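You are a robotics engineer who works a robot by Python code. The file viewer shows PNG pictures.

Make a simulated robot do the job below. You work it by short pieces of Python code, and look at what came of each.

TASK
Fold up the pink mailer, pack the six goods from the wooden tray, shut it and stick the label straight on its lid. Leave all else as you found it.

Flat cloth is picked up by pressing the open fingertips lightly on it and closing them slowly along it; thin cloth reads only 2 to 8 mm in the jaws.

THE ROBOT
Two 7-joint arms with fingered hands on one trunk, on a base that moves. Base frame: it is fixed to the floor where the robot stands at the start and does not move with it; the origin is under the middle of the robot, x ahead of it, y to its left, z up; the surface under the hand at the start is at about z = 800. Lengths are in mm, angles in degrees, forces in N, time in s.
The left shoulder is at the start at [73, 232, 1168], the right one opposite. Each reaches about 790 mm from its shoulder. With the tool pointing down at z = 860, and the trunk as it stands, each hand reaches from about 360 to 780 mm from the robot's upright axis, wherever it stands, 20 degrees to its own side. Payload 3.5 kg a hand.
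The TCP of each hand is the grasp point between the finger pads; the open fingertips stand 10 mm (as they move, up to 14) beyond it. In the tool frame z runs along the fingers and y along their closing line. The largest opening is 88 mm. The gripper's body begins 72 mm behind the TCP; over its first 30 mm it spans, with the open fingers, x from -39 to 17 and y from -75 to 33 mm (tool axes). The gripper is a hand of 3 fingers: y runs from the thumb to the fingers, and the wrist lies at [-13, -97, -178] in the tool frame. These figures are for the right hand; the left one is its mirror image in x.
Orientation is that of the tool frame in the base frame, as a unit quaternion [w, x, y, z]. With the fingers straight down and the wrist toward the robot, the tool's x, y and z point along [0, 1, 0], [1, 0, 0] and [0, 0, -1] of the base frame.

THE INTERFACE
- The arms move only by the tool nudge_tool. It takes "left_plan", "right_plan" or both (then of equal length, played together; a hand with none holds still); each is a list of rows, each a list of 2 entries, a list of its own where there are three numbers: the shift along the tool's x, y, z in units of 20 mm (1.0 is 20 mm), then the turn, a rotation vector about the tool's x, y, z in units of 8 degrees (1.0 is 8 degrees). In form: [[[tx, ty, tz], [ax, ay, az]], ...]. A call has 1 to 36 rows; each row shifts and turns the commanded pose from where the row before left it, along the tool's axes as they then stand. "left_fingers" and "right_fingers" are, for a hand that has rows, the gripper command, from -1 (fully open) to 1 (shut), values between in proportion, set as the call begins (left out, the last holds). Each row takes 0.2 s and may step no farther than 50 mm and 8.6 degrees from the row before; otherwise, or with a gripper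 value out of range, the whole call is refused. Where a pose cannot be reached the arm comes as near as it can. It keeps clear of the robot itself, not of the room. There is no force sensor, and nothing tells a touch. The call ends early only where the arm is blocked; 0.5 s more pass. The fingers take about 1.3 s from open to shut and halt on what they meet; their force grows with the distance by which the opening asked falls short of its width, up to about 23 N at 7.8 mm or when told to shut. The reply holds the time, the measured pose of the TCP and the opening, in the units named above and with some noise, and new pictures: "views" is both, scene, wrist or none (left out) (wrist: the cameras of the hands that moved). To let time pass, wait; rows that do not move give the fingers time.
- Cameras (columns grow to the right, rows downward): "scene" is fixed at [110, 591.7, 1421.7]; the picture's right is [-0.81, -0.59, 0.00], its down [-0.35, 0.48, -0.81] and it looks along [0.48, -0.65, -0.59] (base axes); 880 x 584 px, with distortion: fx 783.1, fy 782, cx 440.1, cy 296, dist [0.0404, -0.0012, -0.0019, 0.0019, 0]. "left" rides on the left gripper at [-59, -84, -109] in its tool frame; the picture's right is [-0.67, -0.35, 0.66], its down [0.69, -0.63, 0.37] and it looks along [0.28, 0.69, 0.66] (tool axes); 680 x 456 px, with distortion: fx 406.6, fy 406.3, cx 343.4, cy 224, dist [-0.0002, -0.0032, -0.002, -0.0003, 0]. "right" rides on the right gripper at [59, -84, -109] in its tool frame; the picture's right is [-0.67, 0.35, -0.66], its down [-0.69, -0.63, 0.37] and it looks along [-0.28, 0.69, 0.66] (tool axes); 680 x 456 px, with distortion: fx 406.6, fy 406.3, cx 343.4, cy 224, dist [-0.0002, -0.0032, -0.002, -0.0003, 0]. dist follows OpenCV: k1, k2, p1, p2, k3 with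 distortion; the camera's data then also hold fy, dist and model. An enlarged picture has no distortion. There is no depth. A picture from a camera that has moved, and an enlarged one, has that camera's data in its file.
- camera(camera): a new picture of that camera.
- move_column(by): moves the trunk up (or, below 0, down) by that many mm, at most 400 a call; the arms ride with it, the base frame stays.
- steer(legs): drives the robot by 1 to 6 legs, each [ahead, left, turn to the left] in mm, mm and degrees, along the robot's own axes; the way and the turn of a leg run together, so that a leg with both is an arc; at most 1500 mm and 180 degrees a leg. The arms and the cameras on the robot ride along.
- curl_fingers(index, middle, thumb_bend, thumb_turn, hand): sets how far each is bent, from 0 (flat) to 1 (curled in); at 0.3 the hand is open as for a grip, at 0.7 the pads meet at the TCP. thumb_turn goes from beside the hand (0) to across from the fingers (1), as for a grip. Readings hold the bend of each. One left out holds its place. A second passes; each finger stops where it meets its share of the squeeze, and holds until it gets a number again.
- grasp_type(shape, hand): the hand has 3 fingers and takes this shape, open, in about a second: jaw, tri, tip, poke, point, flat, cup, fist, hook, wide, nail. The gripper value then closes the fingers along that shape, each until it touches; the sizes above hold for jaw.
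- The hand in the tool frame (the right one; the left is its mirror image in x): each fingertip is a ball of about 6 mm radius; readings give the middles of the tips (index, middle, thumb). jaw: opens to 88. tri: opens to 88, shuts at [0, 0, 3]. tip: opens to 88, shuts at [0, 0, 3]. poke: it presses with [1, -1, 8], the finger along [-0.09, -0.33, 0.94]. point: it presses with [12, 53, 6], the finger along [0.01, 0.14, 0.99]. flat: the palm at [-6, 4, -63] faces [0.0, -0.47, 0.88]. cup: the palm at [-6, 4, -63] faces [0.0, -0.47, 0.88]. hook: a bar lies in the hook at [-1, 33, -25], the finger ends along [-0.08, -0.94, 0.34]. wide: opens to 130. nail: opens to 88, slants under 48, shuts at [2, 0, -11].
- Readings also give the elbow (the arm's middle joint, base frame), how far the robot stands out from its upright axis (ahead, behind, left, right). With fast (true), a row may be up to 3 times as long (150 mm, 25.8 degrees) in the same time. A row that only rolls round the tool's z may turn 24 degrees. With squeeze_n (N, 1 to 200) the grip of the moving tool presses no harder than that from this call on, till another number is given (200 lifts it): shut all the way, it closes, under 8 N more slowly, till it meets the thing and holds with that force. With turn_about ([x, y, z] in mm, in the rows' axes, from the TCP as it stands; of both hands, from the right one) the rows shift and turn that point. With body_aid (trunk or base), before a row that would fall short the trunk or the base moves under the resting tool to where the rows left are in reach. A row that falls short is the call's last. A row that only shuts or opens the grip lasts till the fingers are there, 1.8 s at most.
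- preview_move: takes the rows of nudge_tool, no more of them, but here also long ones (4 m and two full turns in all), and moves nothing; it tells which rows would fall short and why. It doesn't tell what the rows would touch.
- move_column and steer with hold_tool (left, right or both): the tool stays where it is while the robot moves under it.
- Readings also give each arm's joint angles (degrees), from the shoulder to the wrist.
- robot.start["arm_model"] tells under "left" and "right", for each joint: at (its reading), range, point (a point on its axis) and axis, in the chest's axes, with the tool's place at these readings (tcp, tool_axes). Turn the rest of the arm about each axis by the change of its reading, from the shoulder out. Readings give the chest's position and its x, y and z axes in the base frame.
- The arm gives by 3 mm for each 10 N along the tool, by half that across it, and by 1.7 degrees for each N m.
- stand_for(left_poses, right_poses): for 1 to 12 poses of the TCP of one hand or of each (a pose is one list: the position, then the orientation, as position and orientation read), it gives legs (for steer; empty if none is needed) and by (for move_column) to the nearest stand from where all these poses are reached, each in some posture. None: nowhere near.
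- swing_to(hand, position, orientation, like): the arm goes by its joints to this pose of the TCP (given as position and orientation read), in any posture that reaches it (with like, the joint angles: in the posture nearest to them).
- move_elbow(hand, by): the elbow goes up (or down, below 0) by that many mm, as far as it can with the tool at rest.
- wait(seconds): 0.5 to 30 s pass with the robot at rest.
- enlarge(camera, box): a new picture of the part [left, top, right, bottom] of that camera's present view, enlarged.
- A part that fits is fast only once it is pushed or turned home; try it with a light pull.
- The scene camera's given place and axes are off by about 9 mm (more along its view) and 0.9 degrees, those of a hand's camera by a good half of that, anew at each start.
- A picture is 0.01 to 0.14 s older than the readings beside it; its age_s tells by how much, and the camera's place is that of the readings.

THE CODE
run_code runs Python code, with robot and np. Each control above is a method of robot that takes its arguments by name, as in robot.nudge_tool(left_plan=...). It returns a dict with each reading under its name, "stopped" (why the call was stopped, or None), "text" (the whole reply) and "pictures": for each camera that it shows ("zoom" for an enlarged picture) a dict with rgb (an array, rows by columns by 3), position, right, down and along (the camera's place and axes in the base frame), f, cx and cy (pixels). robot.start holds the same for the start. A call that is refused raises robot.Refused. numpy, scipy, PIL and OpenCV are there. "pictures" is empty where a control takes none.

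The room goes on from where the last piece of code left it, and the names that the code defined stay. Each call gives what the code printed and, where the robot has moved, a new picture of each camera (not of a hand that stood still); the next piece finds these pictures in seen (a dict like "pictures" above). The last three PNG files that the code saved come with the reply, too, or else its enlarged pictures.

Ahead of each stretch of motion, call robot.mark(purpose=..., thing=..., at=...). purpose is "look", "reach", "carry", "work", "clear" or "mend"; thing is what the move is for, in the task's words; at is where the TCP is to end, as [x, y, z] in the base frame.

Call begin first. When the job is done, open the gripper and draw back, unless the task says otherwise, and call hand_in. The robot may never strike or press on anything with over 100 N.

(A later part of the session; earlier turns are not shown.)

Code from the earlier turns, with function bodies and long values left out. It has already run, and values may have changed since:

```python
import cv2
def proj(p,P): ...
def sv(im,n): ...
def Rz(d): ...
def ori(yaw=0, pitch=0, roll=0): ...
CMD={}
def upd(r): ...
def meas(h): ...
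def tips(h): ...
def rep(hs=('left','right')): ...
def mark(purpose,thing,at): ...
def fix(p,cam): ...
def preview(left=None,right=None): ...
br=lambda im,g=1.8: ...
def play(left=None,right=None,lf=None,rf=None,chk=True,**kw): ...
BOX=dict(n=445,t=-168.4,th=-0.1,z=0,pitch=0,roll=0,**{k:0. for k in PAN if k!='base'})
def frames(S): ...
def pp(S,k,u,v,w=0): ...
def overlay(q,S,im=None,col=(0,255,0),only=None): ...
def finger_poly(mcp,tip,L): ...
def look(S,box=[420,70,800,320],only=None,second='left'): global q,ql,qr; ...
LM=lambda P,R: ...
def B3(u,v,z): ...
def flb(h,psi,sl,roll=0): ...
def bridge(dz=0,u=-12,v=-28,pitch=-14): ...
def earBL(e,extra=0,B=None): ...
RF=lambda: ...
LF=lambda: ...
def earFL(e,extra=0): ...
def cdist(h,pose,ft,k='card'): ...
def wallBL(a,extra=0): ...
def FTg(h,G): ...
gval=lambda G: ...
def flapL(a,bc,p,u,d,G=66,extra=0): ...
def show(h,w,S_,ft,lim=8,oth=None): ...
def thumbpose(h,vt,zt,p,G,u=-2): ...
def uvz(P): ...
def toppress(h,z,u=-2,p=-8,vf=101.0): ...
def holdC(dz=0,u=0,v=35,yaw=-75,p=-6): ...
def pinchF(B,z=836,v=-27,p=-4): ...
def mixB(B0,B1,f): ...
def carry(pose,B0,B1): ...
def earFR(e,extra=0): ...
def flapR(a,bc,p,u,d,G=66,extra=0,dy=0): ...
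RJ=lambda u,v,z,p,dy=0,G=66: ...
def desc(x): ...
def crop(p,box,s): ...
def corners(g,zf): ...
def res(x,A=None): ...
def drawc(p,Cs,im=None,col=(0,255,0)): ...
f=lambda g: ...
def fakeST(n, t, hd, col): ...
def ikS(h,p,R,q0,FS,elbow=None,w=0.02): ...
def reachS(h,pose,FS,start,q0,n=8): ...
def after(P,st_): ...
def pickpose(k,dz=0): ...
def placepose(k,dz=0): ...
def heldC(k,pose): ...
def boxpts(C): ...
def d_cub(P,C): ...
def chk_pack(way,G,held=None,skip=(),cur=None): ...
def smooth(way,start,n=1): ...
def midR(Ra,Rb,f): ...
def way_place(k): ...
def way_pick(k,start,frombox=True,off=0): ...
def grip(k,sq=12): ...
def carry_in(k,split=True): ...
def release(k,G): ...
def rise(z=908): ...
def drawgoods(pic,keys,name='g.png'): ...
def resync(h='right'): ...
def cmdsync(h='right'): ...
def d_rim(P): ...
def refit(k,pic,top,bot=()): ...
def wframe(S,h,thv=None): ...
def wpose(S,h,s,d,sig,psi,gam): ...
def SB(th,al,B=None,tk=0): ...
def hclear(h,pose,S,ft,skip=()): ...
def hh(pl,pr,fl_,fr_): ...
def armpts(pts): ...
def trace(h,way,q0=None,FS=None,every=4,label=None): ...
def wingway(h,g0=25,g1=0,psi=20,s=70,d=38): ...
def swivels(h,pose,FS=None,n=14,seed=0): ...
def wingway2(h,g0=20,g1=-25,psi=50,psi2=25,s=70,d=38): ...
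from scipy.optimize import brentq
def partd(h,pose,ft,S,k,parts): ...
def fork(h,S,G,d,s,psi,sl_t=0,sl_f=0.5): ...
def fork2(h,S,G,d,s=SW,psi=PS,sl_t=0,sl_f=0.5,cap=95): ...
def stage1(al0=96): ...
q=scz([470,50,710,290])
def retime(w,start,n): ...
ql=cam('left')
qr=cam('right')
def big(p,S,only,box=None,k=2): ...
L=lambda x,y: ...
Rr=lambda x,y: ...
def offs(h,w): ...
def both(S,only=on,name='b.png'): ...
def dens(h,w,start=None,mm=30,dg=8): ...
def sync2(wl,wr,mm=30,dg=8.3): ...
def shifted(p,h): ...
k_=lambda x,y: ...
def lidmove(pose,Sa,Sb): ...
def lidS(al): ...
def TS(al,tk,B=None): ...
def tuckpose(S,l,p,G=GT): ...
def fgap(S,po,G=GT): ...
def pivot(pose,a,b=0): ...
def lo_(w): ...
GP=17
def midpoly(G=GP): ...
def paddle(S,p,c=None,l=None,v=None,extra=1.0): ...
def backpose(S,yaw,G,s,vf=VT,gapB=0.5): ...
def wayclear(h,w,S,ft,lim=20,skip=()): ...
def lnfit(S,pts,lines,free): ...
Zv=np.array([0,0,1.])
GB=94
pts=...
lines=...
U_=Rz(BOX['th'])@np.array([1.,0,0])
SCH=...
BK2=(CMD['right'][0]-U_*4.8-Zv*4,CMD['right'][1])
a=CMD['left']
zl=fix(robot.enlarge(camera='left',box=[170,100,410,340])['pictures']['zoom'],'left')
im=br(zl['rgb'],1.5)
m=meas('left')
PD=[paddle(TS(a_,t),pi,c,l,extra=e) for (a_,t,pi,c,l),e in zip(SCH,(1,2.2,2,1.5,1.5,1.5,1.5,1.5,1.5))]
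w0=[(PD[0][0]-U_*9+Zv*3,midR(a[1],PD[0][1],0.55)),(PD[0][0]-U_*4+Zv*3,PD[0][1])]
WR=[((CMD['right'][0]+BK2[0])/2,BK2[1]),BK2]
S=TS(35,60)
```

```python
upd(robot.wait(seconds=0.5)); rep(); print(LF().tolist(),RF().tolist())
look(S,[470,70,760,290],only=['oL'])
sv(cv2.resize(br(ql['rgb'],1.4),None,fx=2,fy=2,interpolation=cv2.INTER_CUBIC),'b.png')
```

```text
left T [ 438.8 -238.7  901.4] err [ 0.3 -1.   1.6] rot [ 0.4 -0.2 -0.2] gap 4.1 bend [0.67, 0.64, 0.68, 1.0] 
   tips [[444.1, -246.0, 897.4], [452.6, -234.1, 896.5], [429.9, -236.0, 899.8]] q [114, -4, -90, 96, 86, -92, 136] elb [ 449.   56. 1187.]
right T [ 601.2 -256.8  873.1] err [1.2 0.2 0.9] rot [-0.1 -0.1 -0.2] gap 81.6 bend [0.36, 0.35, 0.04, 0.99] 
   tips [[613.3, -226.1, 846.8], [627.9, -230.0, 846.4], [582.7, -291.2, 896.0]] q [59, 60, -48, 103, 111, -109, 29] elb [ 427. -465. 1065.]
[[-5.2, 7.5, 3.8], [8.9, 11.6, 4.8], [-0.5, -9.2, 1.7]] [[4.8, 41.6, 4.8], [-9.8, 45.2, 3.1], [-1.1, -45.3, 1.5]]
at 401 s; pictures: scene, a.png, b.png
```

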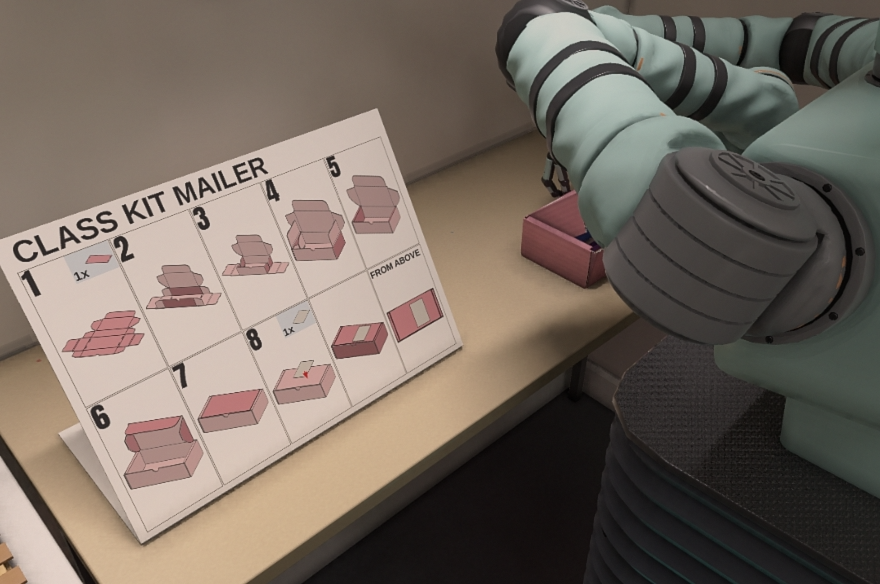

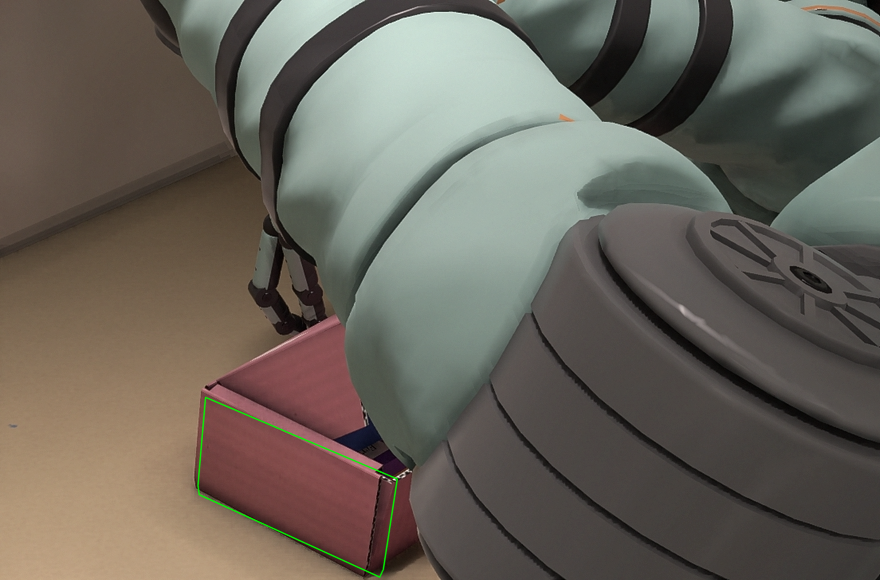

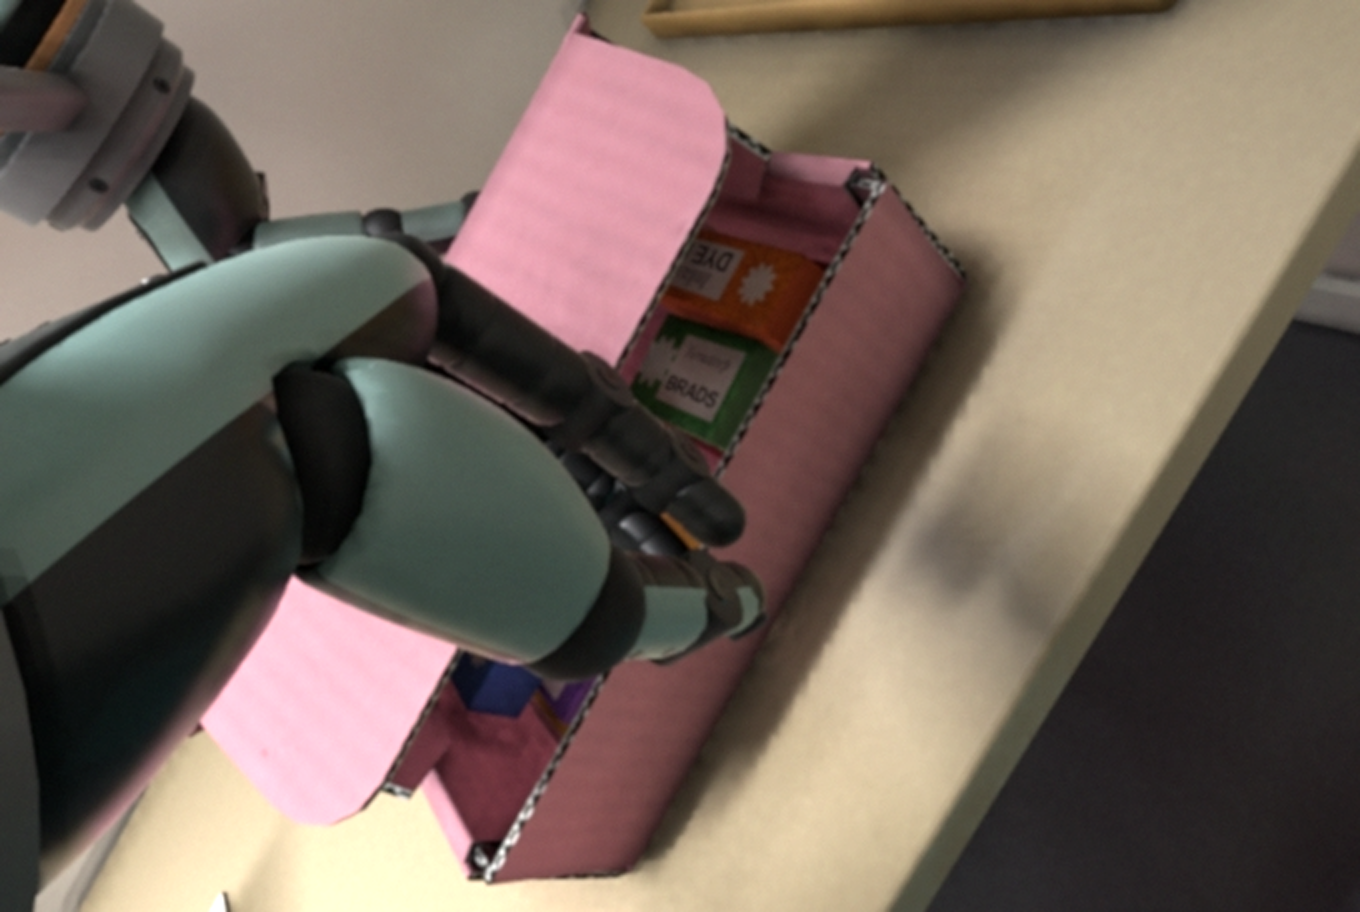

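```python
k2=lambda x,y:((x-.5)/2,(y-.5)/2)
pts=[(ql,'F',(-117.7,-105,0),k2(881,180)),(ql,'F',(-117.7,105,0),k2(489,880)),(ql,'base',(-58,-109.7,0),k2(966,277)),(ql,'base',(-58,109.7,0),k2(630,872)),(q,'base',(57.5,109.7,-1),(196,487)),(q,'base',(-57.5,109.7,-1),(368,575)),(q,'oL',(58.3,170.5,-1.2),(203,391)),
 (ql,'lid',(227.5,-96.5,0),k2(582,20)),(ql,'lid',(227.5,96.5,0),k2(195,733)),(ql,'wL',(202.8,149.1,0),k2(411,793)),(ql,'wR',(202.8,-149.1,0),k2(770,153))]
lines=[(ql,'tuck',(282.6,-70,0),(282.6,70,0),[k2(722,175),k2(622,365),k2(458,655),k2(388,780)])]
sv(br(qr['rgb'],1.3),'a.png')
S=lnfit(TS(38,58),pts,lines,['n','t','th','lid','tuck','B','F','pitch','z'])
both(S,only=['lid','tuck','B','oL','oR','F']); print('alpha',180-S['B']-S['lid'])
for k in('lid','B'):
    R_,t_=frames(S)[k]; print(k,((tips('right')-t_)@R_-[118 if k=='lid' else 57,0,0]).round(1).tolist())
R_,t_=frames(S)['tuck']; m=meas('left'); print('left middle in tuck frame',[(((m[0]+m[1]@(P*[-1,1,1]))-t_)@R_-[227.5,0,0]).round(1).tolist() for P in finger_poly(np.array([-11,23,-70.]),LF()[1]*[-1,1,1],(47,25,14))])
```

```text
{'n': 551.7, 't': -228.5, 'th': 2.3, 'lid': 50.6, 'tuck': 63.3, 'B': 88.5, 'F': 83.6, 'pitch': 0.2, 'z': 0.3} res [ 0.  -1.2  0.1  0.1  1.2 -1.8  0.   2.1 -1.2  0.6 -1.7  1.7 -0.9 -1.3
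 -0.1 -1.5 -1.  -0.5  2.1 -0.1 -0.4  1.2 -0.2  0.6 -0.1 -0.3]
alpha 40.90627141286093
lid [[-12.7, -0.1, 9.7], [-24.0, -4.5, 0.6], [44.6, -64.0, -6.0]]
B [[45.5, -0.1, -3.7], [45.3, -4.5, -18.1], [93.9, -64.0, 30.6]]
left middle in tuck frame [[43.1, -4.9, -58.3], [51.0, -9.9, -12.3], [70.0, -5.8, 3.5], [83.2, -1.6, 5.8]]
at 401 s; pictures: a.png, b.png
```

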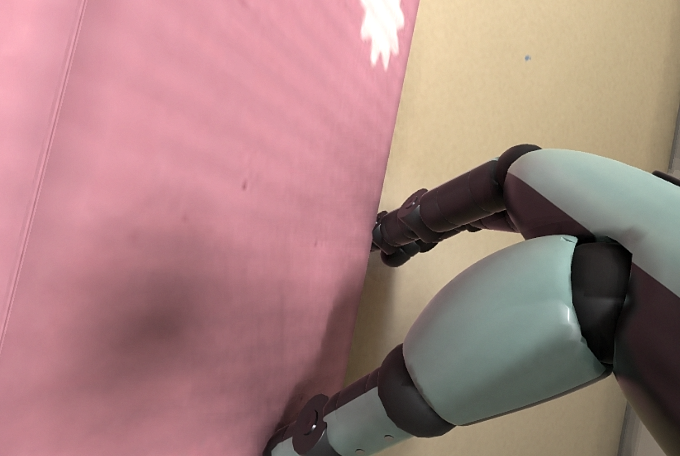

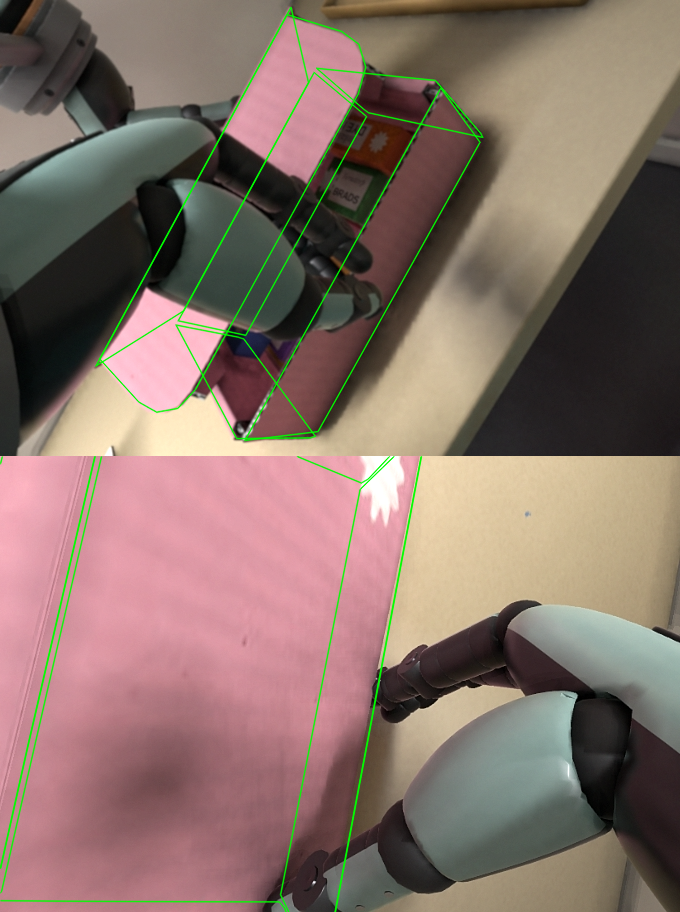

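```python
BOX.update(n=551.7,t=-228.5,th=2.3,B=88.5,F=83.6,z=0.5); U_=Rz(BOX['th'])@np.array([1.,0,0]); YAWL=6.6-26
MP=[P*[-1,1,1] for P in finger_poly(np.array([-11,23,-70.]),np.array([-9,10,3.5]),(47,25,14))]
def pad2(S,p,c=None,l=None,v=-8):
    R=ori(YAWL,p); Rk,tk=frames(S)['tuck']
    if l is not None: return (pp(S,'tuck',227.5+l,v,-(1.2+6.3))-R@MP[1],R)
    ax=(MP[1]-MP[2])/np.linalg.norm(MP[1]-MP[2]); A=MP[2]+ax*c; nu=np.cross(R@ax,Rk[:,1]); nu/=np.linalg.norm(nu); nu*=np.sign(nu[0])
    return (pp(S,'tuck',282.6,v,-1.2)-nu*6.2-R@A,R)
for c in(13,15,17,19): print(c,(pad2(TS(41,63.3),-1,c)[0]-meas('left')[0]).round(1))
SC2=[(40.3,70,-5,17,None),(39.5,77,-9,17,None),(39,84,-13,None,47),(38.5,91,-16,None,46),(38,97,-18,None,45),(38,103,-19,None,44.5),(38,109,-20,None,44)]
P2=[pad2(TS(a_,t),pi,c,l) for a_,t,pi,c,l in SC2]; ftl=np.array([[-5.2,7.5,3.8],[9,10,3.5],[-0.5,-9,2]])
for (a_,t,pi,c,l),P in zip(SC2,P2): print(a_,t,uvz(P[0]),{k:round(float(v),1) for k,v in hclear('left',P,TS(a_,t),ftl).items() if v<15},round(hh(P,meas('right'),ftl,RF())),'tip',uvz(pp(TS(a_,t),'tuck',282.6,0)))
print(uvz(CMD['left'][0])); o=trace('left',P2,every=6)
```

```text
13 [ 1.7 -0.5  2.4]
15 [ 0.7 -0.2  0.7]
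17 [-0.3  0.1 -1. ]
19 [-1.3  0.5 -2.7]
40.3 70 [-112.2   -5.   895.5] {'tuck/middle': -0.8} 60 tip [-72.8   0.  905.9]
39.5 77 [-109.9   -4.7  890.6] {'tuck/middle': -0.8} 60 tip [-69.6   0.  898.5]
39 84 [-105.6   -2.5  887.3] {'tuck/middle': -1.3} 57 tip [-65.5  -0.  892.3]
38.5 91 [-102.3   -2.2  884.7] {'tuck/middle': -1.1} 51 tip [-60.6   0.  886.8]
38 97 [-99.   -2.1 882.5] {'tuck/middle': -1.1, 'F/middle': 12.6} 43 tip [-56.1  -0.  882.6]
38 103 [-95.2  -2.  880.8] {'lid/middle': 14.2, 'tuck/middle': -1.1, 'F/middle': 9.1} 37 tip [-51.    0.  879.9]
38 109 [-91.2  -1.9 879.5] {'lid/palm': 9.1, 'tuck/middle': -1.1, 'F/middle': 6.3} 31 tip [-45.6  -0.  877.7]
[-113.5   -4.6  899.8]
l 0 [111  -4 -89  93  88 -90 131] e 0 m 19(j2) card 170 wr [ 368. -199. 1081.] elb [ 452.   59. 1176.]
l 6 [105  -4 -86  79 100 -89 111] e 0 m 19(j2) card 150 wr [ 436. -212. 1080.] elb [ 456.   67. 1145.]
at 401 s; pictures: none, as the robot has not moved
```

```python
SC2=[(40.7,69,-5,16.5,None),(40.3,76,-9,16.5,None),(40,83,-13,None,47),(39.6,90,-16,None,46),(39.3,96,-18,None,45),(39,101,-19,None,44.5),(39,105,-19,None,44),(39,109,-19,None,44)]
P2=[pad2(TS(a_,t),pi,c,l) for a_,t,pi,c,l in SC2]; P2=[(p+U_*0.5*i/3-Zv*0.8,R) for i,(p,R) in enumerate(P2)]
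mark('work','front flap of the lid',P2[-1][0]); play(left=P2+[P2[-1]]*3); rep(); print(LF().tolist(),RF().tolist())
S=TS(39,109); look(S,[470,70,760,290],only=['lid','tuck','wL','wR','oL']); both(S,only=['lid','tuck','B','oL','oR','F'])
```

```text
left 11 rows; ik err 0.0, limit margin 19, elbow t min 59, forearm clear 150, end q [105, -4, -86, 80, 99, -88, 112] elbow [ 457.   68. 1146.]
left T [ 463.8 -234.8  882. ] err [ 1.3 -0.7  2.1] rot [-0.1 -0.3 -0.2] gap 4.0 bend [0.67, 0.68, 0.68, 1.0] 
   tips [[467.6, -241.7, 876.0], [473.2, -229.1, 876.8], [454.9, -232.2, 883.3]] q [106, -4, -86, 80, 100, -88, 112] elb [ 455.   71. 1151.]
right T [ 601.1 -256.8  873. ] err [1.1 0.2 0.8] rot [-0.1 -0.1 -0.2] gap 80.8 bend [0.32, 0.33, 0.34, 0.98] 
   tips [[617.3, -222.2, 845.2], [629.0, -229.6, 846.2], [581.9, -292.4, 895.9]] q [58, 60, -48, 103, 110, -109, 29] elb [ 425. -466. 1065.]
[[-5.2, 7.5, 3.8], [8.5, 8.3, 2.7], [-0.5, -9.2, 1.7]] [[3.2, 47.0, 3.2], [-10.7, 46.0, 2.7], [-1.0, -46.4, 2.2]]
at 403 s; pictures: scene, left, a.png, b.png
```

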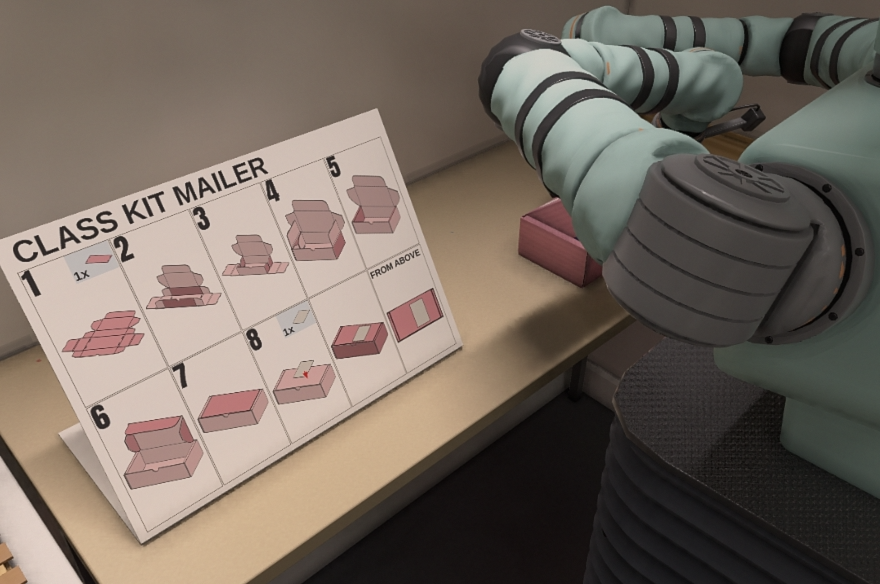

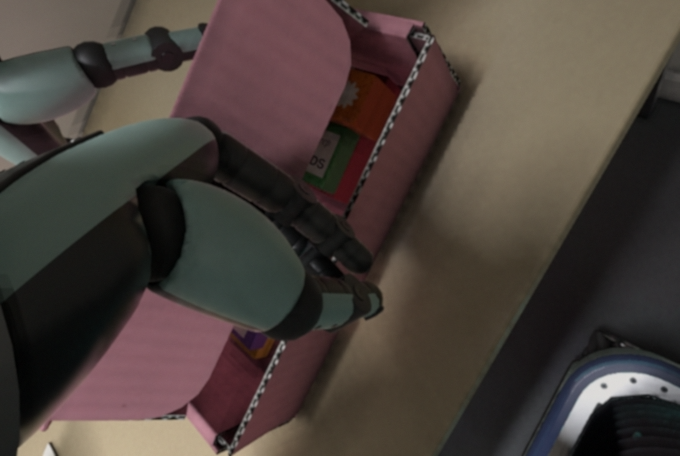

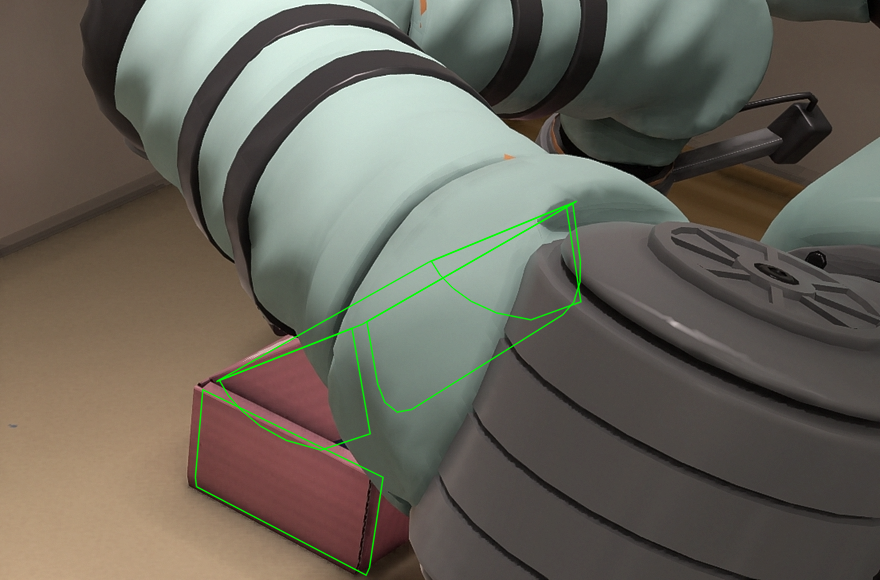

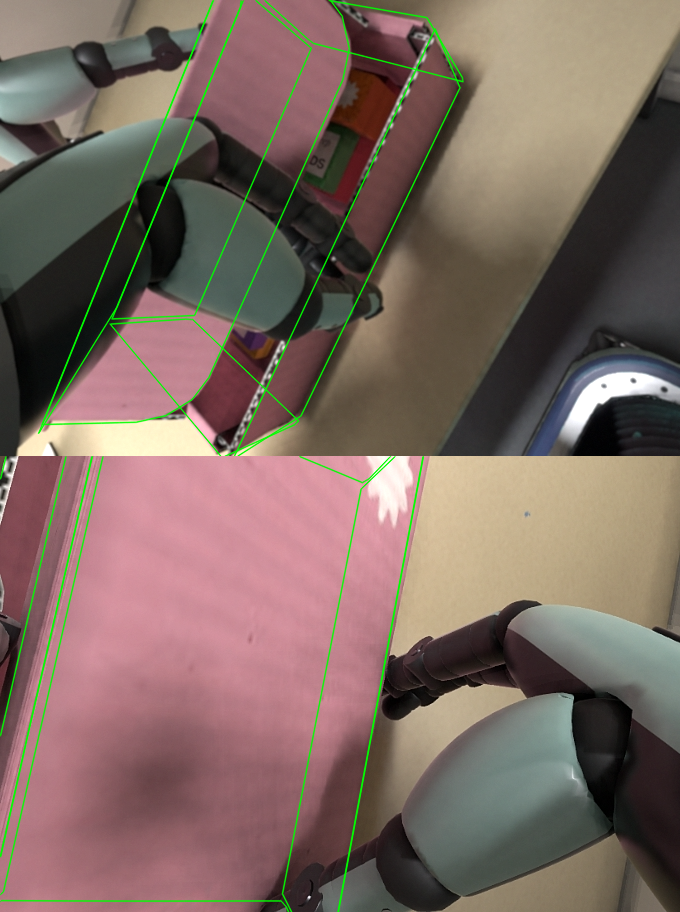

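```python
pts=[(ql,'F',(-117.7,-105,0),(433,37)),(ql,'F',(-117.7,105,0),(229,452)),(ql,'base',(-58,-109.7,0),(460,85)),(ql,'base',(-58,109.7,0),(295,419)),(q,'base',(57.5,109.7,-1),(189,484)),(q,'base',(-57.5,109.7,-1),(361,573)),(q,'oL',(58.3,170.5,-1.2),(194,387)),(ql,'lid',(227.5,96.5,0),(44,428)),(ql,'wL',(202.8,149.1,0),(187,416)),(ql,'wR',(202.8,-149.1,0),(366,25))]
lines=[(ql,'tuck',(282.6,-70,0),(282.6,70,0),[(349,70),(306,168),(232,332),(212,372)]),(qr,'lid',(117,-96,-1.2),(117,96,-1.2),[(428,2),(340,440)])]
S=lnfit(TS(39,109),pts,lines,['n','t','th','lid','tuck','B','F']); print('alpha',180-S['B']-S['lid'])
BOX.update({k:S[k] for k in('n','t','th','B','F')}); U_=Rz(BOX['th'])@np.array([1.,0,0])
for k in('lid','B'):
    R_,t_=frames(S)[k]; print(k,((tips('right')-t_)@R_-[118 if k=='lid' else 57,0,0]).round(1).tolist())
R_,t_=frames(S)['tuck']; m=meas('left'); print([(((m[0]+m[1]@P)-t_)@R_-[227.5,0,0]).round(1).tolist() for P in MP],[uvz(m[0]+m[1]@P).tolist() for P in MP])
FI=np.array([4,46.8,3.]); FT_=np.array([-0.5,-46.4,2.2]); I0=CMD['right'][0]+CMD['right'][1]@FI
def rpose(al,yaw,dz=0,off=7.5):
    Rl,tl=frames(TS(al,100))['lid']
    def po(p): R=ori(yaw,p); return (I0+Zv*dz-R@FI,R)
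    def g(p): P=po(p); return -((P[0]+P[1]@FT_-tl)@Rl)[2]-off
    p=brentq(g,-75,10); P=po(p); return P,p,((P[0]+P[1]@FT_-tl)@Rl-[118,0,0])
for yaw in(60,50,42,35):
    for al in(39,30,21):
        P,p,loc=rpose(al,yaw); print(yaw,al,'pitch %.0f'%p,loc.round(0),'hands %.0f'%hh(meas('left'),P,ftl,FTg('right',GB)),{k:round(v) for k,v in hclear('right',P,TS(al,100),FTg('right',GB)).items() if v<12})
```

```text
{'n': 554.3, 't': -228.1, 'th': 1.6, 'lid': 52.2, 'tuck': 108.5, 'B': 90.0, 'F': 82.8} res [-0.3 -2.8 -0.7  2.1  1.3 -2.5 -1.3  0.9 -0.2  0.5 -1.9  1.1  0.9 -0.9
 -0.9  1.7  0.5  0.4  1.5 -0.5 -0.9 -0.   0.7  0.2  1.4  1.9]
alpha 37.828293671486556
lid [[-15.3, 4.1, 9.9], [-23.8, -3.6, 2.0], [45.3, -65.0, -7.3]]
B [[43.8, 4.1, -6.1], [44.8, -3.6, -17.6], [94.5, -65.0, 31.3]]
[[-5.4, -9.9, -18.8], [39.9, -9.8, -6.5], [61.3, -3.5, -17.9], [67.6, 1.2, -29.4]] [[-45.4, -9.9, 940.9], [-48.8, -9.8, 894.0], [-66.6, -3.5, 877.7], [-79.6, 1.2, 875.5]]
60 39 pitch -34 [ 47. -63.  -7.] hands 32 {'lid/thumb': 0, 'B/index': -4}
60 30 pitch -29 [ 44. -67.  -8.] hands 28 {'lid/index': 0, 'B/index': -4}
60 21 pitch -25 [ 42. -70.  -7.] hands 27 {'lid/index': -1, 'B/index': -4}
50 39 pitch -39 [ 58. -52.  -8.] hands 39 {'lid/thumb': 0, 'B/index': -4}
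50 30 pitch -33 [ 55. -57.  -7.] hands 26 {'lid/thumb': 0, 'B/index': -4}
50 21 pitch -28 [ 53. -60.  -7.] hands 18 {'lid/thumb': 0, 'B/index': -4}
42 39 pitch -43 [ 64. -43.  -8.] hands 50 {'lid/thumb': 0, 'B/index': -4}
42 30 pitch -36 [ 62. -48.  -7.] hands 32 {'lid/thumb': 0, 'B/index': -4}
42 21 pitch -30 [ 61. -51.  -7.] hands 17 {'lid/thumb': 0, 'B/index': -4}
35 39 pitch -45 [ 68. -35.  -8.] hands 47 {'lid/thumb': 0, 'B/index': -4}
35 30 pitch -38 [ 67. -40.  -7.] hands 41 {'lid/thumb': 0, 'B/index': -4}
35 21 pitch -31 [ 67. -43.  -7.] hands 21 {'lid/thumb': 0, 'B/index': -4}
at 403 s; pictures: none, as the robot has not moved
```

```python
def lpose(al,dr,p,zd,v=1.0,pen=0.7):
    S=TS(al,al+dr); R=ori(YAWL,p)
    def po(u): return (B3(u,v,zd-802)-R@MP[2],R)
    Rk,tk=frames(S)['tuck']
    def g(u):
        P=po(u); return min(-((P[0]+P[1]@MP[i]-tk)@Rk)[2]-7.2 for i in(1,2))+pen
    return po(brentq(g,-110,-30))
LS=[(36,71,-12,877.5,-3),(33.5,71,-4,878,-2),(31,71,4,879.5,-1),(28.5,71.5,11,881,0),(26,71,16,882,1),(23.5,69,17,882,1)]
WLb=[lpose(*x) for x in LS]
Y0=np.degrees(np.arctan2(CMD['right'][1][1,1],CMD['right'][1][0,1])); print('yaw now',Y0)
WRa=[rpose(38,yw,off=o)[0] for yw,o in((54,9.5),(47,10),(40,8.5))]
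WRb=[rpose(x[0],40,off=o)[0] for x,o in zip(LS,(6.5,5.5,5,4.5,4.5,4.5))]
for x,P,Q in zip(LS,WLb,WRb):
    S_=TS(x[0],x[0]+x[1]); Rk,tk=frames(S_)['tuck']
    print(x[0],uvz(P[0]),'l',[round(((P[0]+P[1]@MP[i]-tk)@Rk)[0]-227.5) for i in(1,2)],{k:round(float(v),1) for k,v in hclear('left',P,S_,ftl).items() if v<12},'hands',round(hh(P,Q,ftl,FTg('right',GB))),'tip',uvz(pp(S_,'tuck',282.6,0)),'F top',uvz(pp(S_,'F',-117.7,0,1.2)))
print(uvz(CMD['left'][0])); preview(left=[CMD['left']]*3+WLb,right=WRa+WRb)
```

```text
yaw now 60.4
36 [-89.4  -3.6 879.2] l [35, 57] {'lid/middle': 10.2, 'tuck/middle': -2.2, 'F/middle': 8.5} hands 53 tip [-49.5  -0.  874.7] F top [-63.4  -0.  861.8]
33.5 [-87.3  -2.6 876.5] l [28, 52] {'lid/middle': 10.6, 'tuck/middle': -2.2, 'F/middle': 7.5} hands 53 tip [-52.2  -0.  870.7] F top [-63.4  -0.  861.8]
31 [-84.1  -1.8 874.9] l [20, 45] {'lid/middle': 8.7, 'tuck/middle': -2.2, 'F/middle': 6.1} hands 54 tip [-54.8  -0.  866.7] F top [-63.4  -0.  861.8]
28.5 [-80.7  -1.  873.8] l [13, 38] {'lid/middle': 5.0, 'tuck/middle': -2.2, 'F/middle': 4.9} hands 55 tip [-56.7  -0.  862.4] F top [-63.4  -0.  861.8]
26 [-8.070e+01 -3.000e-01  8.729e+02] l [7, 32] {'lid/middle': 3.1, 'tuck/middle': -1.6, 'F/middle': 5.0} hands 58 tip [-59.3  -0.  858.3] F top [-63.4  -0.  861.8]
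23.5 [-8.210e+01 -4.000e-01  8.726e+02] l [4, 28] {'lid/middle': 2.7, 'tuck/middle': -1.6, 'F/middle': 5.1} hands 60 tip [-63.1   0.  854.6] F top [-63.4  -0.  861.8]
[-91.9  -3.5 879.9]
every row is in reach
left fingertips at the last pose, as now bent (base frame): [[427.0, -322.0, 870.0], [434.0, -310.0, 871.0], [415.0, -310.0, 867.0]]
right fingertips at the last pose, as now bent (base frame): [[565.0, -331.0, 845.0], [571.0, -344.0, 845.0], [497.0, -375.0, 892.0]]
at 403 s; pictures: scene
```

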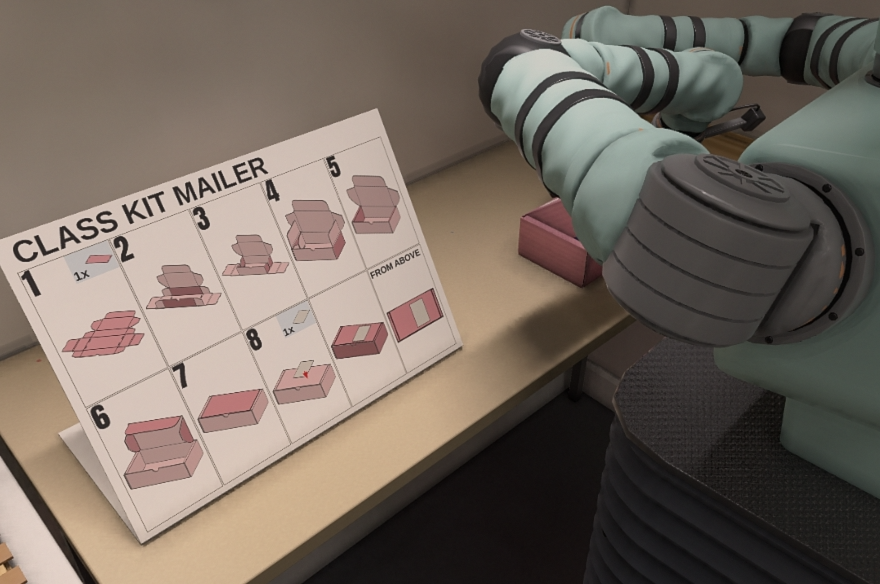

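```python
LS=[(37.8,71,-11,878,-3),(37.5,71,-3,878.5,-2.5),(36.5,71.5,5,879.5,-2),(34.5,72.5,12,880.5,-1),(32,74,15,881,0),(29.5,75,16,881.5,0.5),(27,75,16,882,1),(24.5,73,16,882,1),(22.5,70,16,882.5,1)]
WLb=[lpose(*x) for x in LS]
WRb=[rpose(x[0],yw,off=o)[0] for x,yw,o in zip(LS,(54,47,41,40,40,40,40,40,40),(9.5,10,8.5,6.5,5.5,5,4.5,4.5,4.5))]
for x,P,Q in zip(LS,WLb,WRb):
    S_=TS(x[0],x[0]+x[1]); Rk,tk=frames(S_)['tuck']
    print(x[0],'l,w',[((P[0]+P[1]@MP[i]-tk)@Rk-[227.5,0,0])[[0,2]].round(1).tolist() for i in(1,2)],{k:round(float(v),1) for k,v in hclear('left',P,S_,ftl).items() if v<8},'tip',uvz(pp(S_,'tuck',282.6,0)))
mark('work','lid of the mailer',WRb[-1][0]); play(left=WLb+[WLb[-1]],right=WRb+[WRb[-1]]); rep(); print(LF().tolist(),RF().tolist())
S=TS(22.5,92.5); look(S,[470,70,760,290],only=['lid','tuck','wL','wR','oL']); both(S,only=['lid','tuck','B','oL','oR','F'])
```

```text
37.8 l,w [[36.9, -6.5], [59.7, -15.2]] {'tuck/middle': -2.1} tip [-47.4  -0.  877.4]
37.5 l,w [[33.7, -6.5], [57.6, -12.1]] {'tuck/middle': -2.1, 'F/middle': 6.8} tip [-47.8  -0.  877. ]
36.5 l,w [[29.0, -6.5], [53.7, -9.1]] {'tuck/middle': -2.2, 'F/middle': 4.6} tip [-48.5  -0.  875.3]
34.5 l,w [[23.2, -6.5], [48.1, -6.6]] {'tuck/middle': -2.1, 'F/middle': 3.8} tip [-49.8   0.  871.9]
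32 l,w [[17.9, -7.0], [42.9, -6.5]] {'tuck/middle': -1.7, 'F/middle': 3.7} tip [-51.    0.  867.5]
29.5 l,w [[12.8, -6.9], [37.8, -6.5]] {'lid/middle': 5.4, 'tuck/middle': -1.7, 'F/middle': 4.1} tip [-52.5  -0.  863.1]
27 l,w [[8.0, -6.9], [32.9, -6.5]] {'lid/middle': 2.1, 'tuck/middle': -1.7, 'F/middle': 4.6} tip [-54.8   0.  858.9]
24.5 l,w [[4.1, -7.8], [29.0, -6.5]] {'lid/middle': 0.7, 'tuck/middle': -1.7, 'F/middle': 4.9} tip [-58.7   0.  855.1]
22.5 l,w [[0.8, -9.1], [25.6, -6.5]] {'lid/middle': 1.6, 'tuck/middle': -1.6, 'F/middle': 5.7} tip [-63.    0.  852.5]
left 10 rows; ik err 0.0, limit margin 17, elbow t min 58, forearm clear 153, end q [108, -6, -99, 98, 66, -99, 150] elbow [ 452.   58. 1152.]
right 10 rows; ik err 0.0, limit margin 36, elbow t min -480, forearm clear 187, end q [57, 63, -49, 108, 106, -102, 48] elbow [ 414. -480. 1070.]
Traceback (most recent call last):
  File "code253", line 7, in <module>
    mark('work','lid of the mailer',WRb[-1][0]); play(left=WLb+[WLb[-1]],right=WRb+[WRb[-1]]); rep(); print(LF().tolist(),RF().tolist())
                                                 ~~~~^^^^^^^^^^^^^^^^^^^^^^^^^^^^^^^^^^^^^^^^
  File "code28", line 19, in play
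    r=upd(robot.nudge_tool(**a))
          ~~~~~~~~~~~~~~~~^^^^^
Refused: row 1 steps farther than a row can; nothing moved
at 403 s; pictures: scene
```

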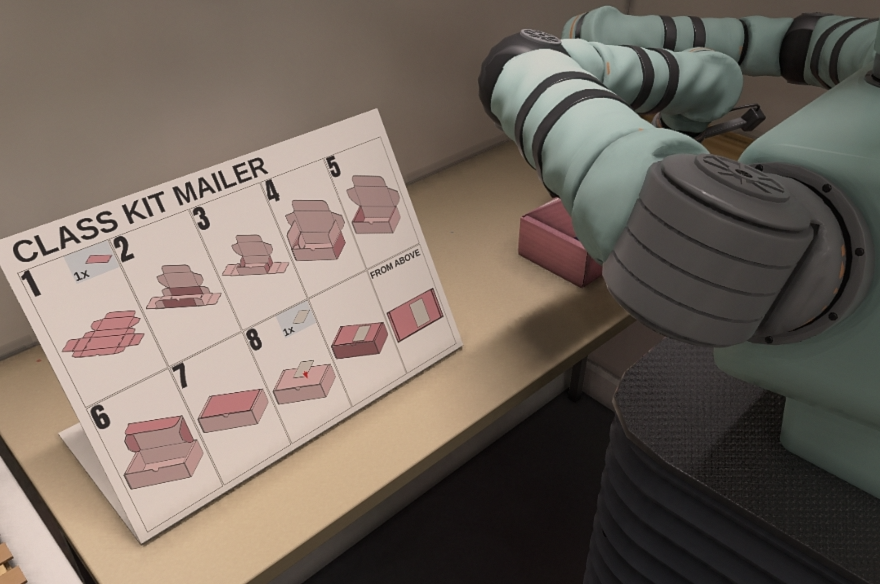

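```python
LS=[(37.8,71,-11,878,-3),(37.5,71,-3,878.5,-2.5),(36.5,71.5,5,879.5,-2),(34.5,72.5,13,881,-1),(32,74,18,882,0),(29.5,75,20,882.7,0.5),(27,75,20,882.7,1),(24.5,73,20,882.7,1),(22.5,70,20,883,1)]
WLb=[lpose(*x) for x in LS]
wl,wr=sync2(WLb+[WLb[-1]],WRb+[WRb[-1]],dg=8.4); print(len(wl))
play(left=wl,right=wr); rep(); print(LF().tolist(),RF().tolist())
S=TS(22.5,92.5); look(S,[470,70,760,290],only=['lid','tuck','wL','wR','oL']); both(S,only=['lid','tuck','B','oL','oR','F'])
```

```text
11
left 11 rows; ik err 0.0, limit margin 16, elbow t min 53, forearm clear 153, end q [108, -7, -101, 99, 64, -103, 154] elbow [ 449.   53. 1149.]
right 11 rows; ik err 0.0, limit margin 36, elbow t min -480, forearm clear 182, end q [57, 63, -49, 108, 106, -102, 48] elbow [ 414. -480. 1070.]
left T [ 473.9 -231.1  872.7] err [ 0.3 -0.2  0.2] rot [-0.3  0.  -0.1] gap 4.0 bend [0.67, 0.69, 0.68, 1.0] 
   tips [[480.0, -238.8, 871.7], [484.4, -224.5, 872.8], [466.1, -228.9, 868.0]] q [91, -5, -92, 100, 56, -114, 144] elb [ 455.   83. 1074.]
right T [ 590.3 -248.6  872. ] err [2.7 1.9 1.9] rot [-0.1  0.4  0.1] gap 80.9 bend [0.32, 0.33, 0.34, 0.98] 
   tips [[615.6, -220.1, 846.9], [626.6, -231.5, 845.6], [558.3, -277.2, 894.8]] q [58, 64, -50, 108, 107, -102, 48] elb [ 419. -478. 1070.]
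[[-5.2, 7.5, 3.8], [9.7, 7.3, 2.5], [-0.5, -9.2, 1.7]] [[5.4, 45.2, 3.3], [-10.4, 46.7, 3.9], [-1.2, -48.6, 1.2]]
at 406 s; pictures: scene, right, left, a.png, b.png
```

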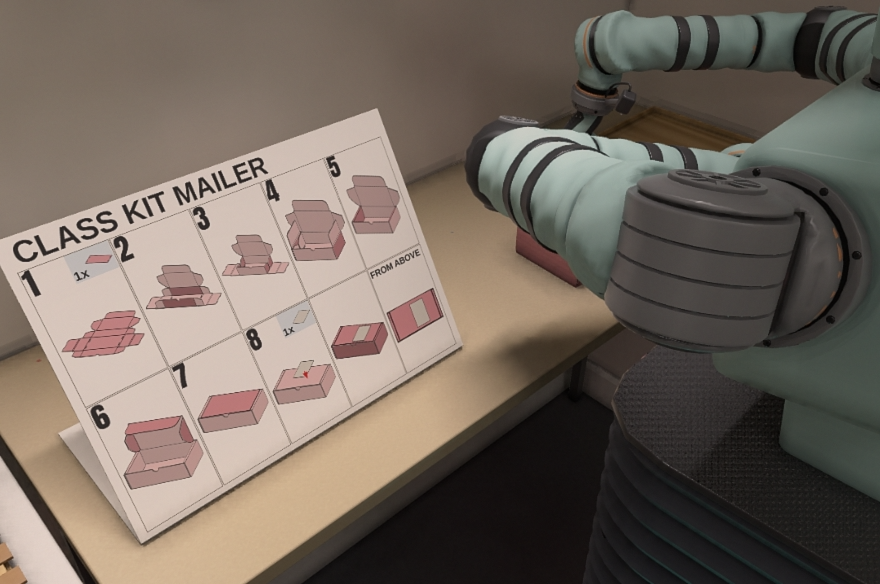

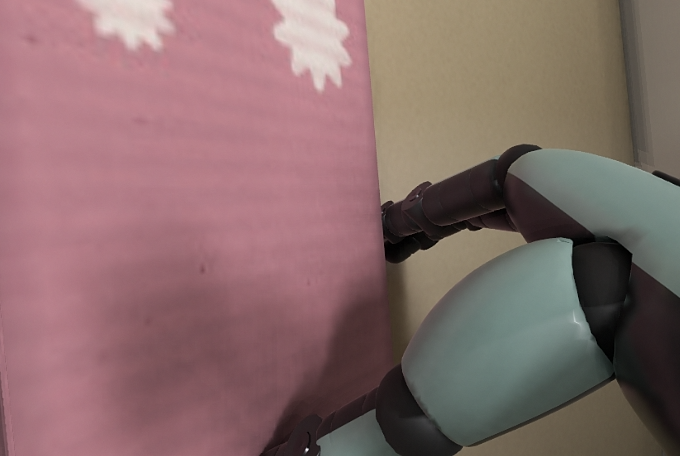

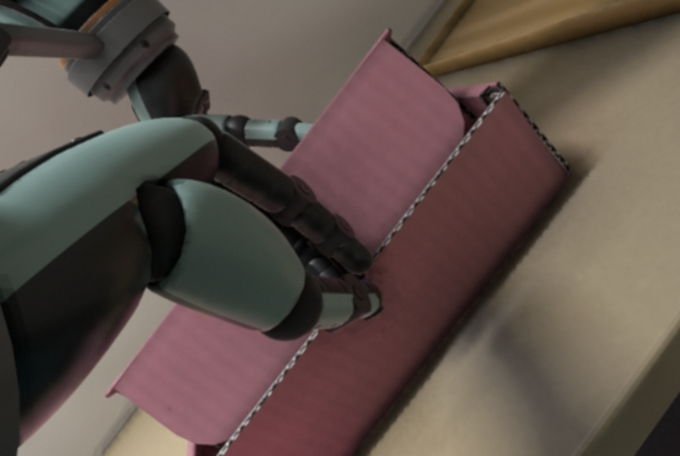

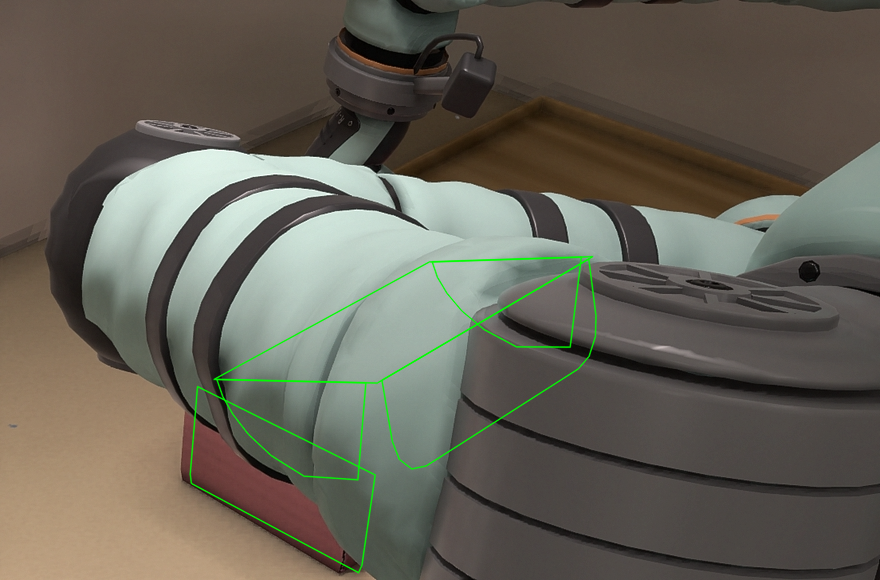

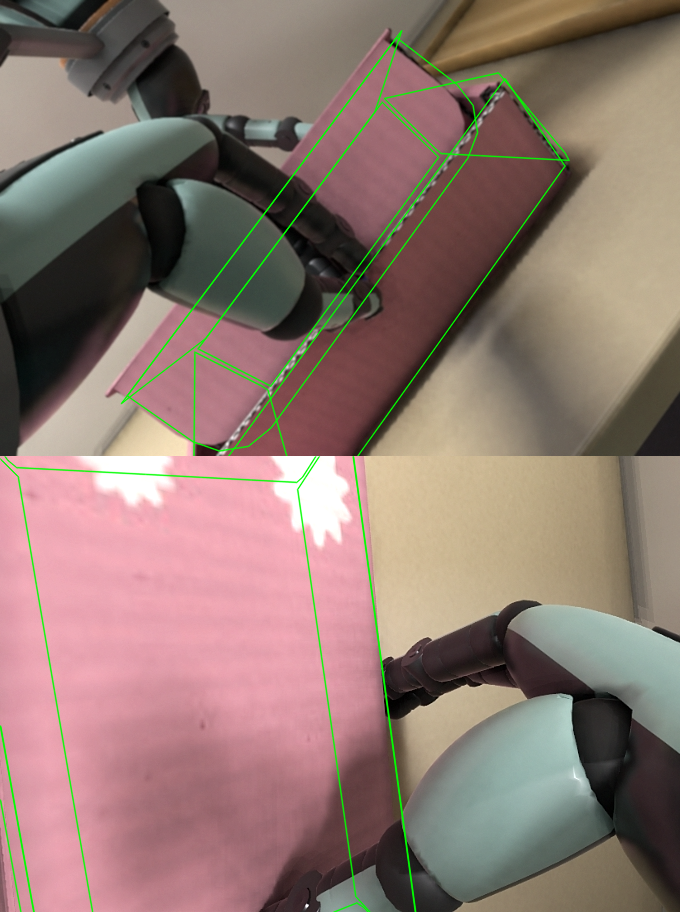

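```python
zl=fix(robot.enlarge(camera='left',box=[370,15,590,185])['pictures']['zoom'],'left')
pts=[(ql,'F',(-117.7,-105,0),(501,90)),(ql,'base',(-58,-109.7,0),(569,168)),(q,'base',(57.5,109.7,-1),(182,478)),(q,'base',(-57.5,109.7,-1),(343,572)),(ql,'lid',(227.5,96.5,0),(108,395)),(ql,'lid',(227.5,-96.5,0),(389,32))]
lines=[(ql,'F',(-117.7,-100,0),(-117.7,100,0),[(380,249),(314,334),(222,452)]),(qr,'lid',(117,-96,-1.2),(117,96,-1.2),[(364,2),(390,360)]),(ql,'tuck',(227.5,-92.7,-1.2),(260,-92.7,-1.2),[(430,72)]),(ql,'tuck',(227.5,92.7,-1.2),(260,92.7,-1.2),[(165,425)]),(ql,'tuck',(271,-89.7,-1.2),(279.5,-81.5,-1.2),[(463,117)])]
S=lnfit(TS(25,96),pts,lines,['n','t','th','lid','tuck','B','F']); print('alpha',180-S['B']-S['lid'])
BOX.update({k:S[k] for k in('n','t','th','B','F')}); U_=Rz(BOX['th'])@np.array([1.,0,0])
print('tip',uvz(pp(S,'tuck',282.6,0)),'F top',uvz(pp(S,'F',-117.7,0,1.2)))
sv(overlay(zl,S,br(zl['rgb'],1.4),only=['tuck','F']),'a.png')
for k in('lid','B'):
    R_,t_=frames(S)[k]; print(k,((tips('right')-t_)@R_-[118 if k=='lid' else 57,0,0]).round(1).tolist())
```

```text
{'n': 556.2, 't': -225.9, 'th': -1.2, 'lid': 61.7, 'tuck': 101.3, 'B': 93.0, 'F': 82.8} res [ 0.6 -1.3  1.4 -0.7 -1.3  0.6 -1.5  0.5 -1.   2.   1.1 -2.   0.5  0.3
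 -0.   0.2  2.9 -0.   0.6  0.5]
alpha 25.27562368518175
tip [-58.5   0.  855.6] F top [-63.4   0.  861.8]
lid [[-11.6, 7.1, 11.5], [-22.3, -4.1, 7.9], [59.6, -51.2, -7.8]]
B [[45.3, 7.1, -4.7], [43.4, -4.1, -15.9], [96.2, -51.2, 48.8]]
at 406 s; pictures: a.png
```

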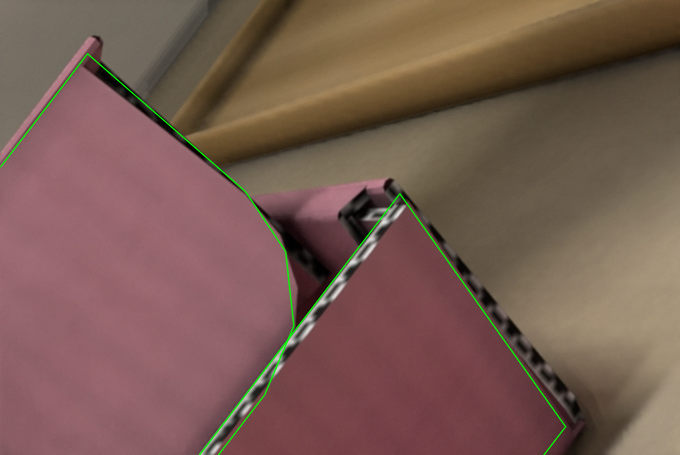

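```python
WRc=[rpose(al,40,off=4.5)[0] for al in(21,18,15,11.5,8,4.5,1.5,-1,-2.5)]
a=CMD['left']
WLc=[(a[0]-U_*du+Zv*dz+[0,dv,0],ori(YAWL-dy,p)) for du,dz,dv,p,dy in((0.5,0,0,20,0),(4,1,0,20,0),(12,6,2,19,1),(22,20,8,15,3),(28,40,20,10,6),(28,62,40,5,10),(24,80,66,2,14),(20,92,92,0,18),(18,96,105,0,20))]
print(uvz(CMD['right'][0]),[uvz(x[0]).tolist() for x in WRc]); print(wayclear('right',WRc[-1:],TS(0,86),FTg('right',GB)),min(hh(x,y,ftl,FTg('right',GB)) for x,y in zip(WLc,WRc)))
mark('work','lid of the mailer',WRc[-1][0]); play(left=WLc,right=WRc); rep(); print(RF().tolist())
S=TS(0,86); look(S,[490,130,720,300],only=['lid','oL','F']); both(S,only=['lid','B','oL','oR','F'])
```

```text
[ 32.  -23.9 870.1] [[31.3, -24.5, 868.7], [30.7, -25.0, 867.3], [30.1, -25.5, 865.8], [29.5, -26.0, 864.1], [29.0, -26.5, 862.4], [28.5, -27.0, 860.6], [28.1, -27.3, 859.1], [27.8, -27.6, 857.8], [27.6, -27.7, 857.0]]
{'lid/thumb': (-5, 0), 'B/index': (-4, 0)} 31.203243457524465
left 9 rows; ik err 0.0, limit margin 18, elbow t min 83, forearm clear 113, end q [92, 22, -70, 124, 83, -104, 109] elbow [ 486.  215. 1123.]
right 9 rows; ik err 0.0, limit margin 26, elbow t min -517, forearm clear 184, end q [40, 69, -37, 118, 89, -79, 38] elbow [ 355. -517. 1051.]
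left T [ 456.4 -126.3  967.2] err [ 0.9 -0.8 -1.3] rot [-0.1  0.1 -0.1] gap 3.4 bend [0.67, 0.68, 0.68, 1.0] 
   tips [[458.9, -135.1, 963.4], [468.5, -124.9, 963.1], [449.0, -120.8, 965.5]] q [92, 21, -70, 123, 84, -104, 109] elb [ 488.  212. 1127.]
right T [ 584.4 -249.3  868.5] err [ 1.3  4.8 11.5] rot [-1.7  1.6 -0.4] gap 84.5 bend [0.33, 0.33, 0.3, 0.98] 
   tips [[616.7, -216.9, 854.3], [625.3, -229.1, 853.6], [546.3, -280.4, 879.7]] q [44, 70, -39, 118, 92, -84, 41] elb [ 371. -516. 1058.]
Traceback (most recent call last):
  File "code256", line 5, in <module>
    mark('work','lid of the mailer',WRc[-1][0]); play(left=WLc,right=WRc); rep(); print(RF().tolist())
                                                 ~~~~^^^^^^^^^^^^^^^^^^^^
  File "code28", line 25, in play
    rep(list(W)); raise RuntimeError('stopped or short: %s, off %.1f'%(r['stopped'],off))
                  ^^^^^^^^^^^^^^^^^^^^^^^^^^^^^^^^^^^^^^^^^^^^^^^^^^^^^^^^^^^^^^^^^^^^^^^
RuntimeError: stopped or short: None, off 12.5
at 409 s; pictures: scene, right, left
```

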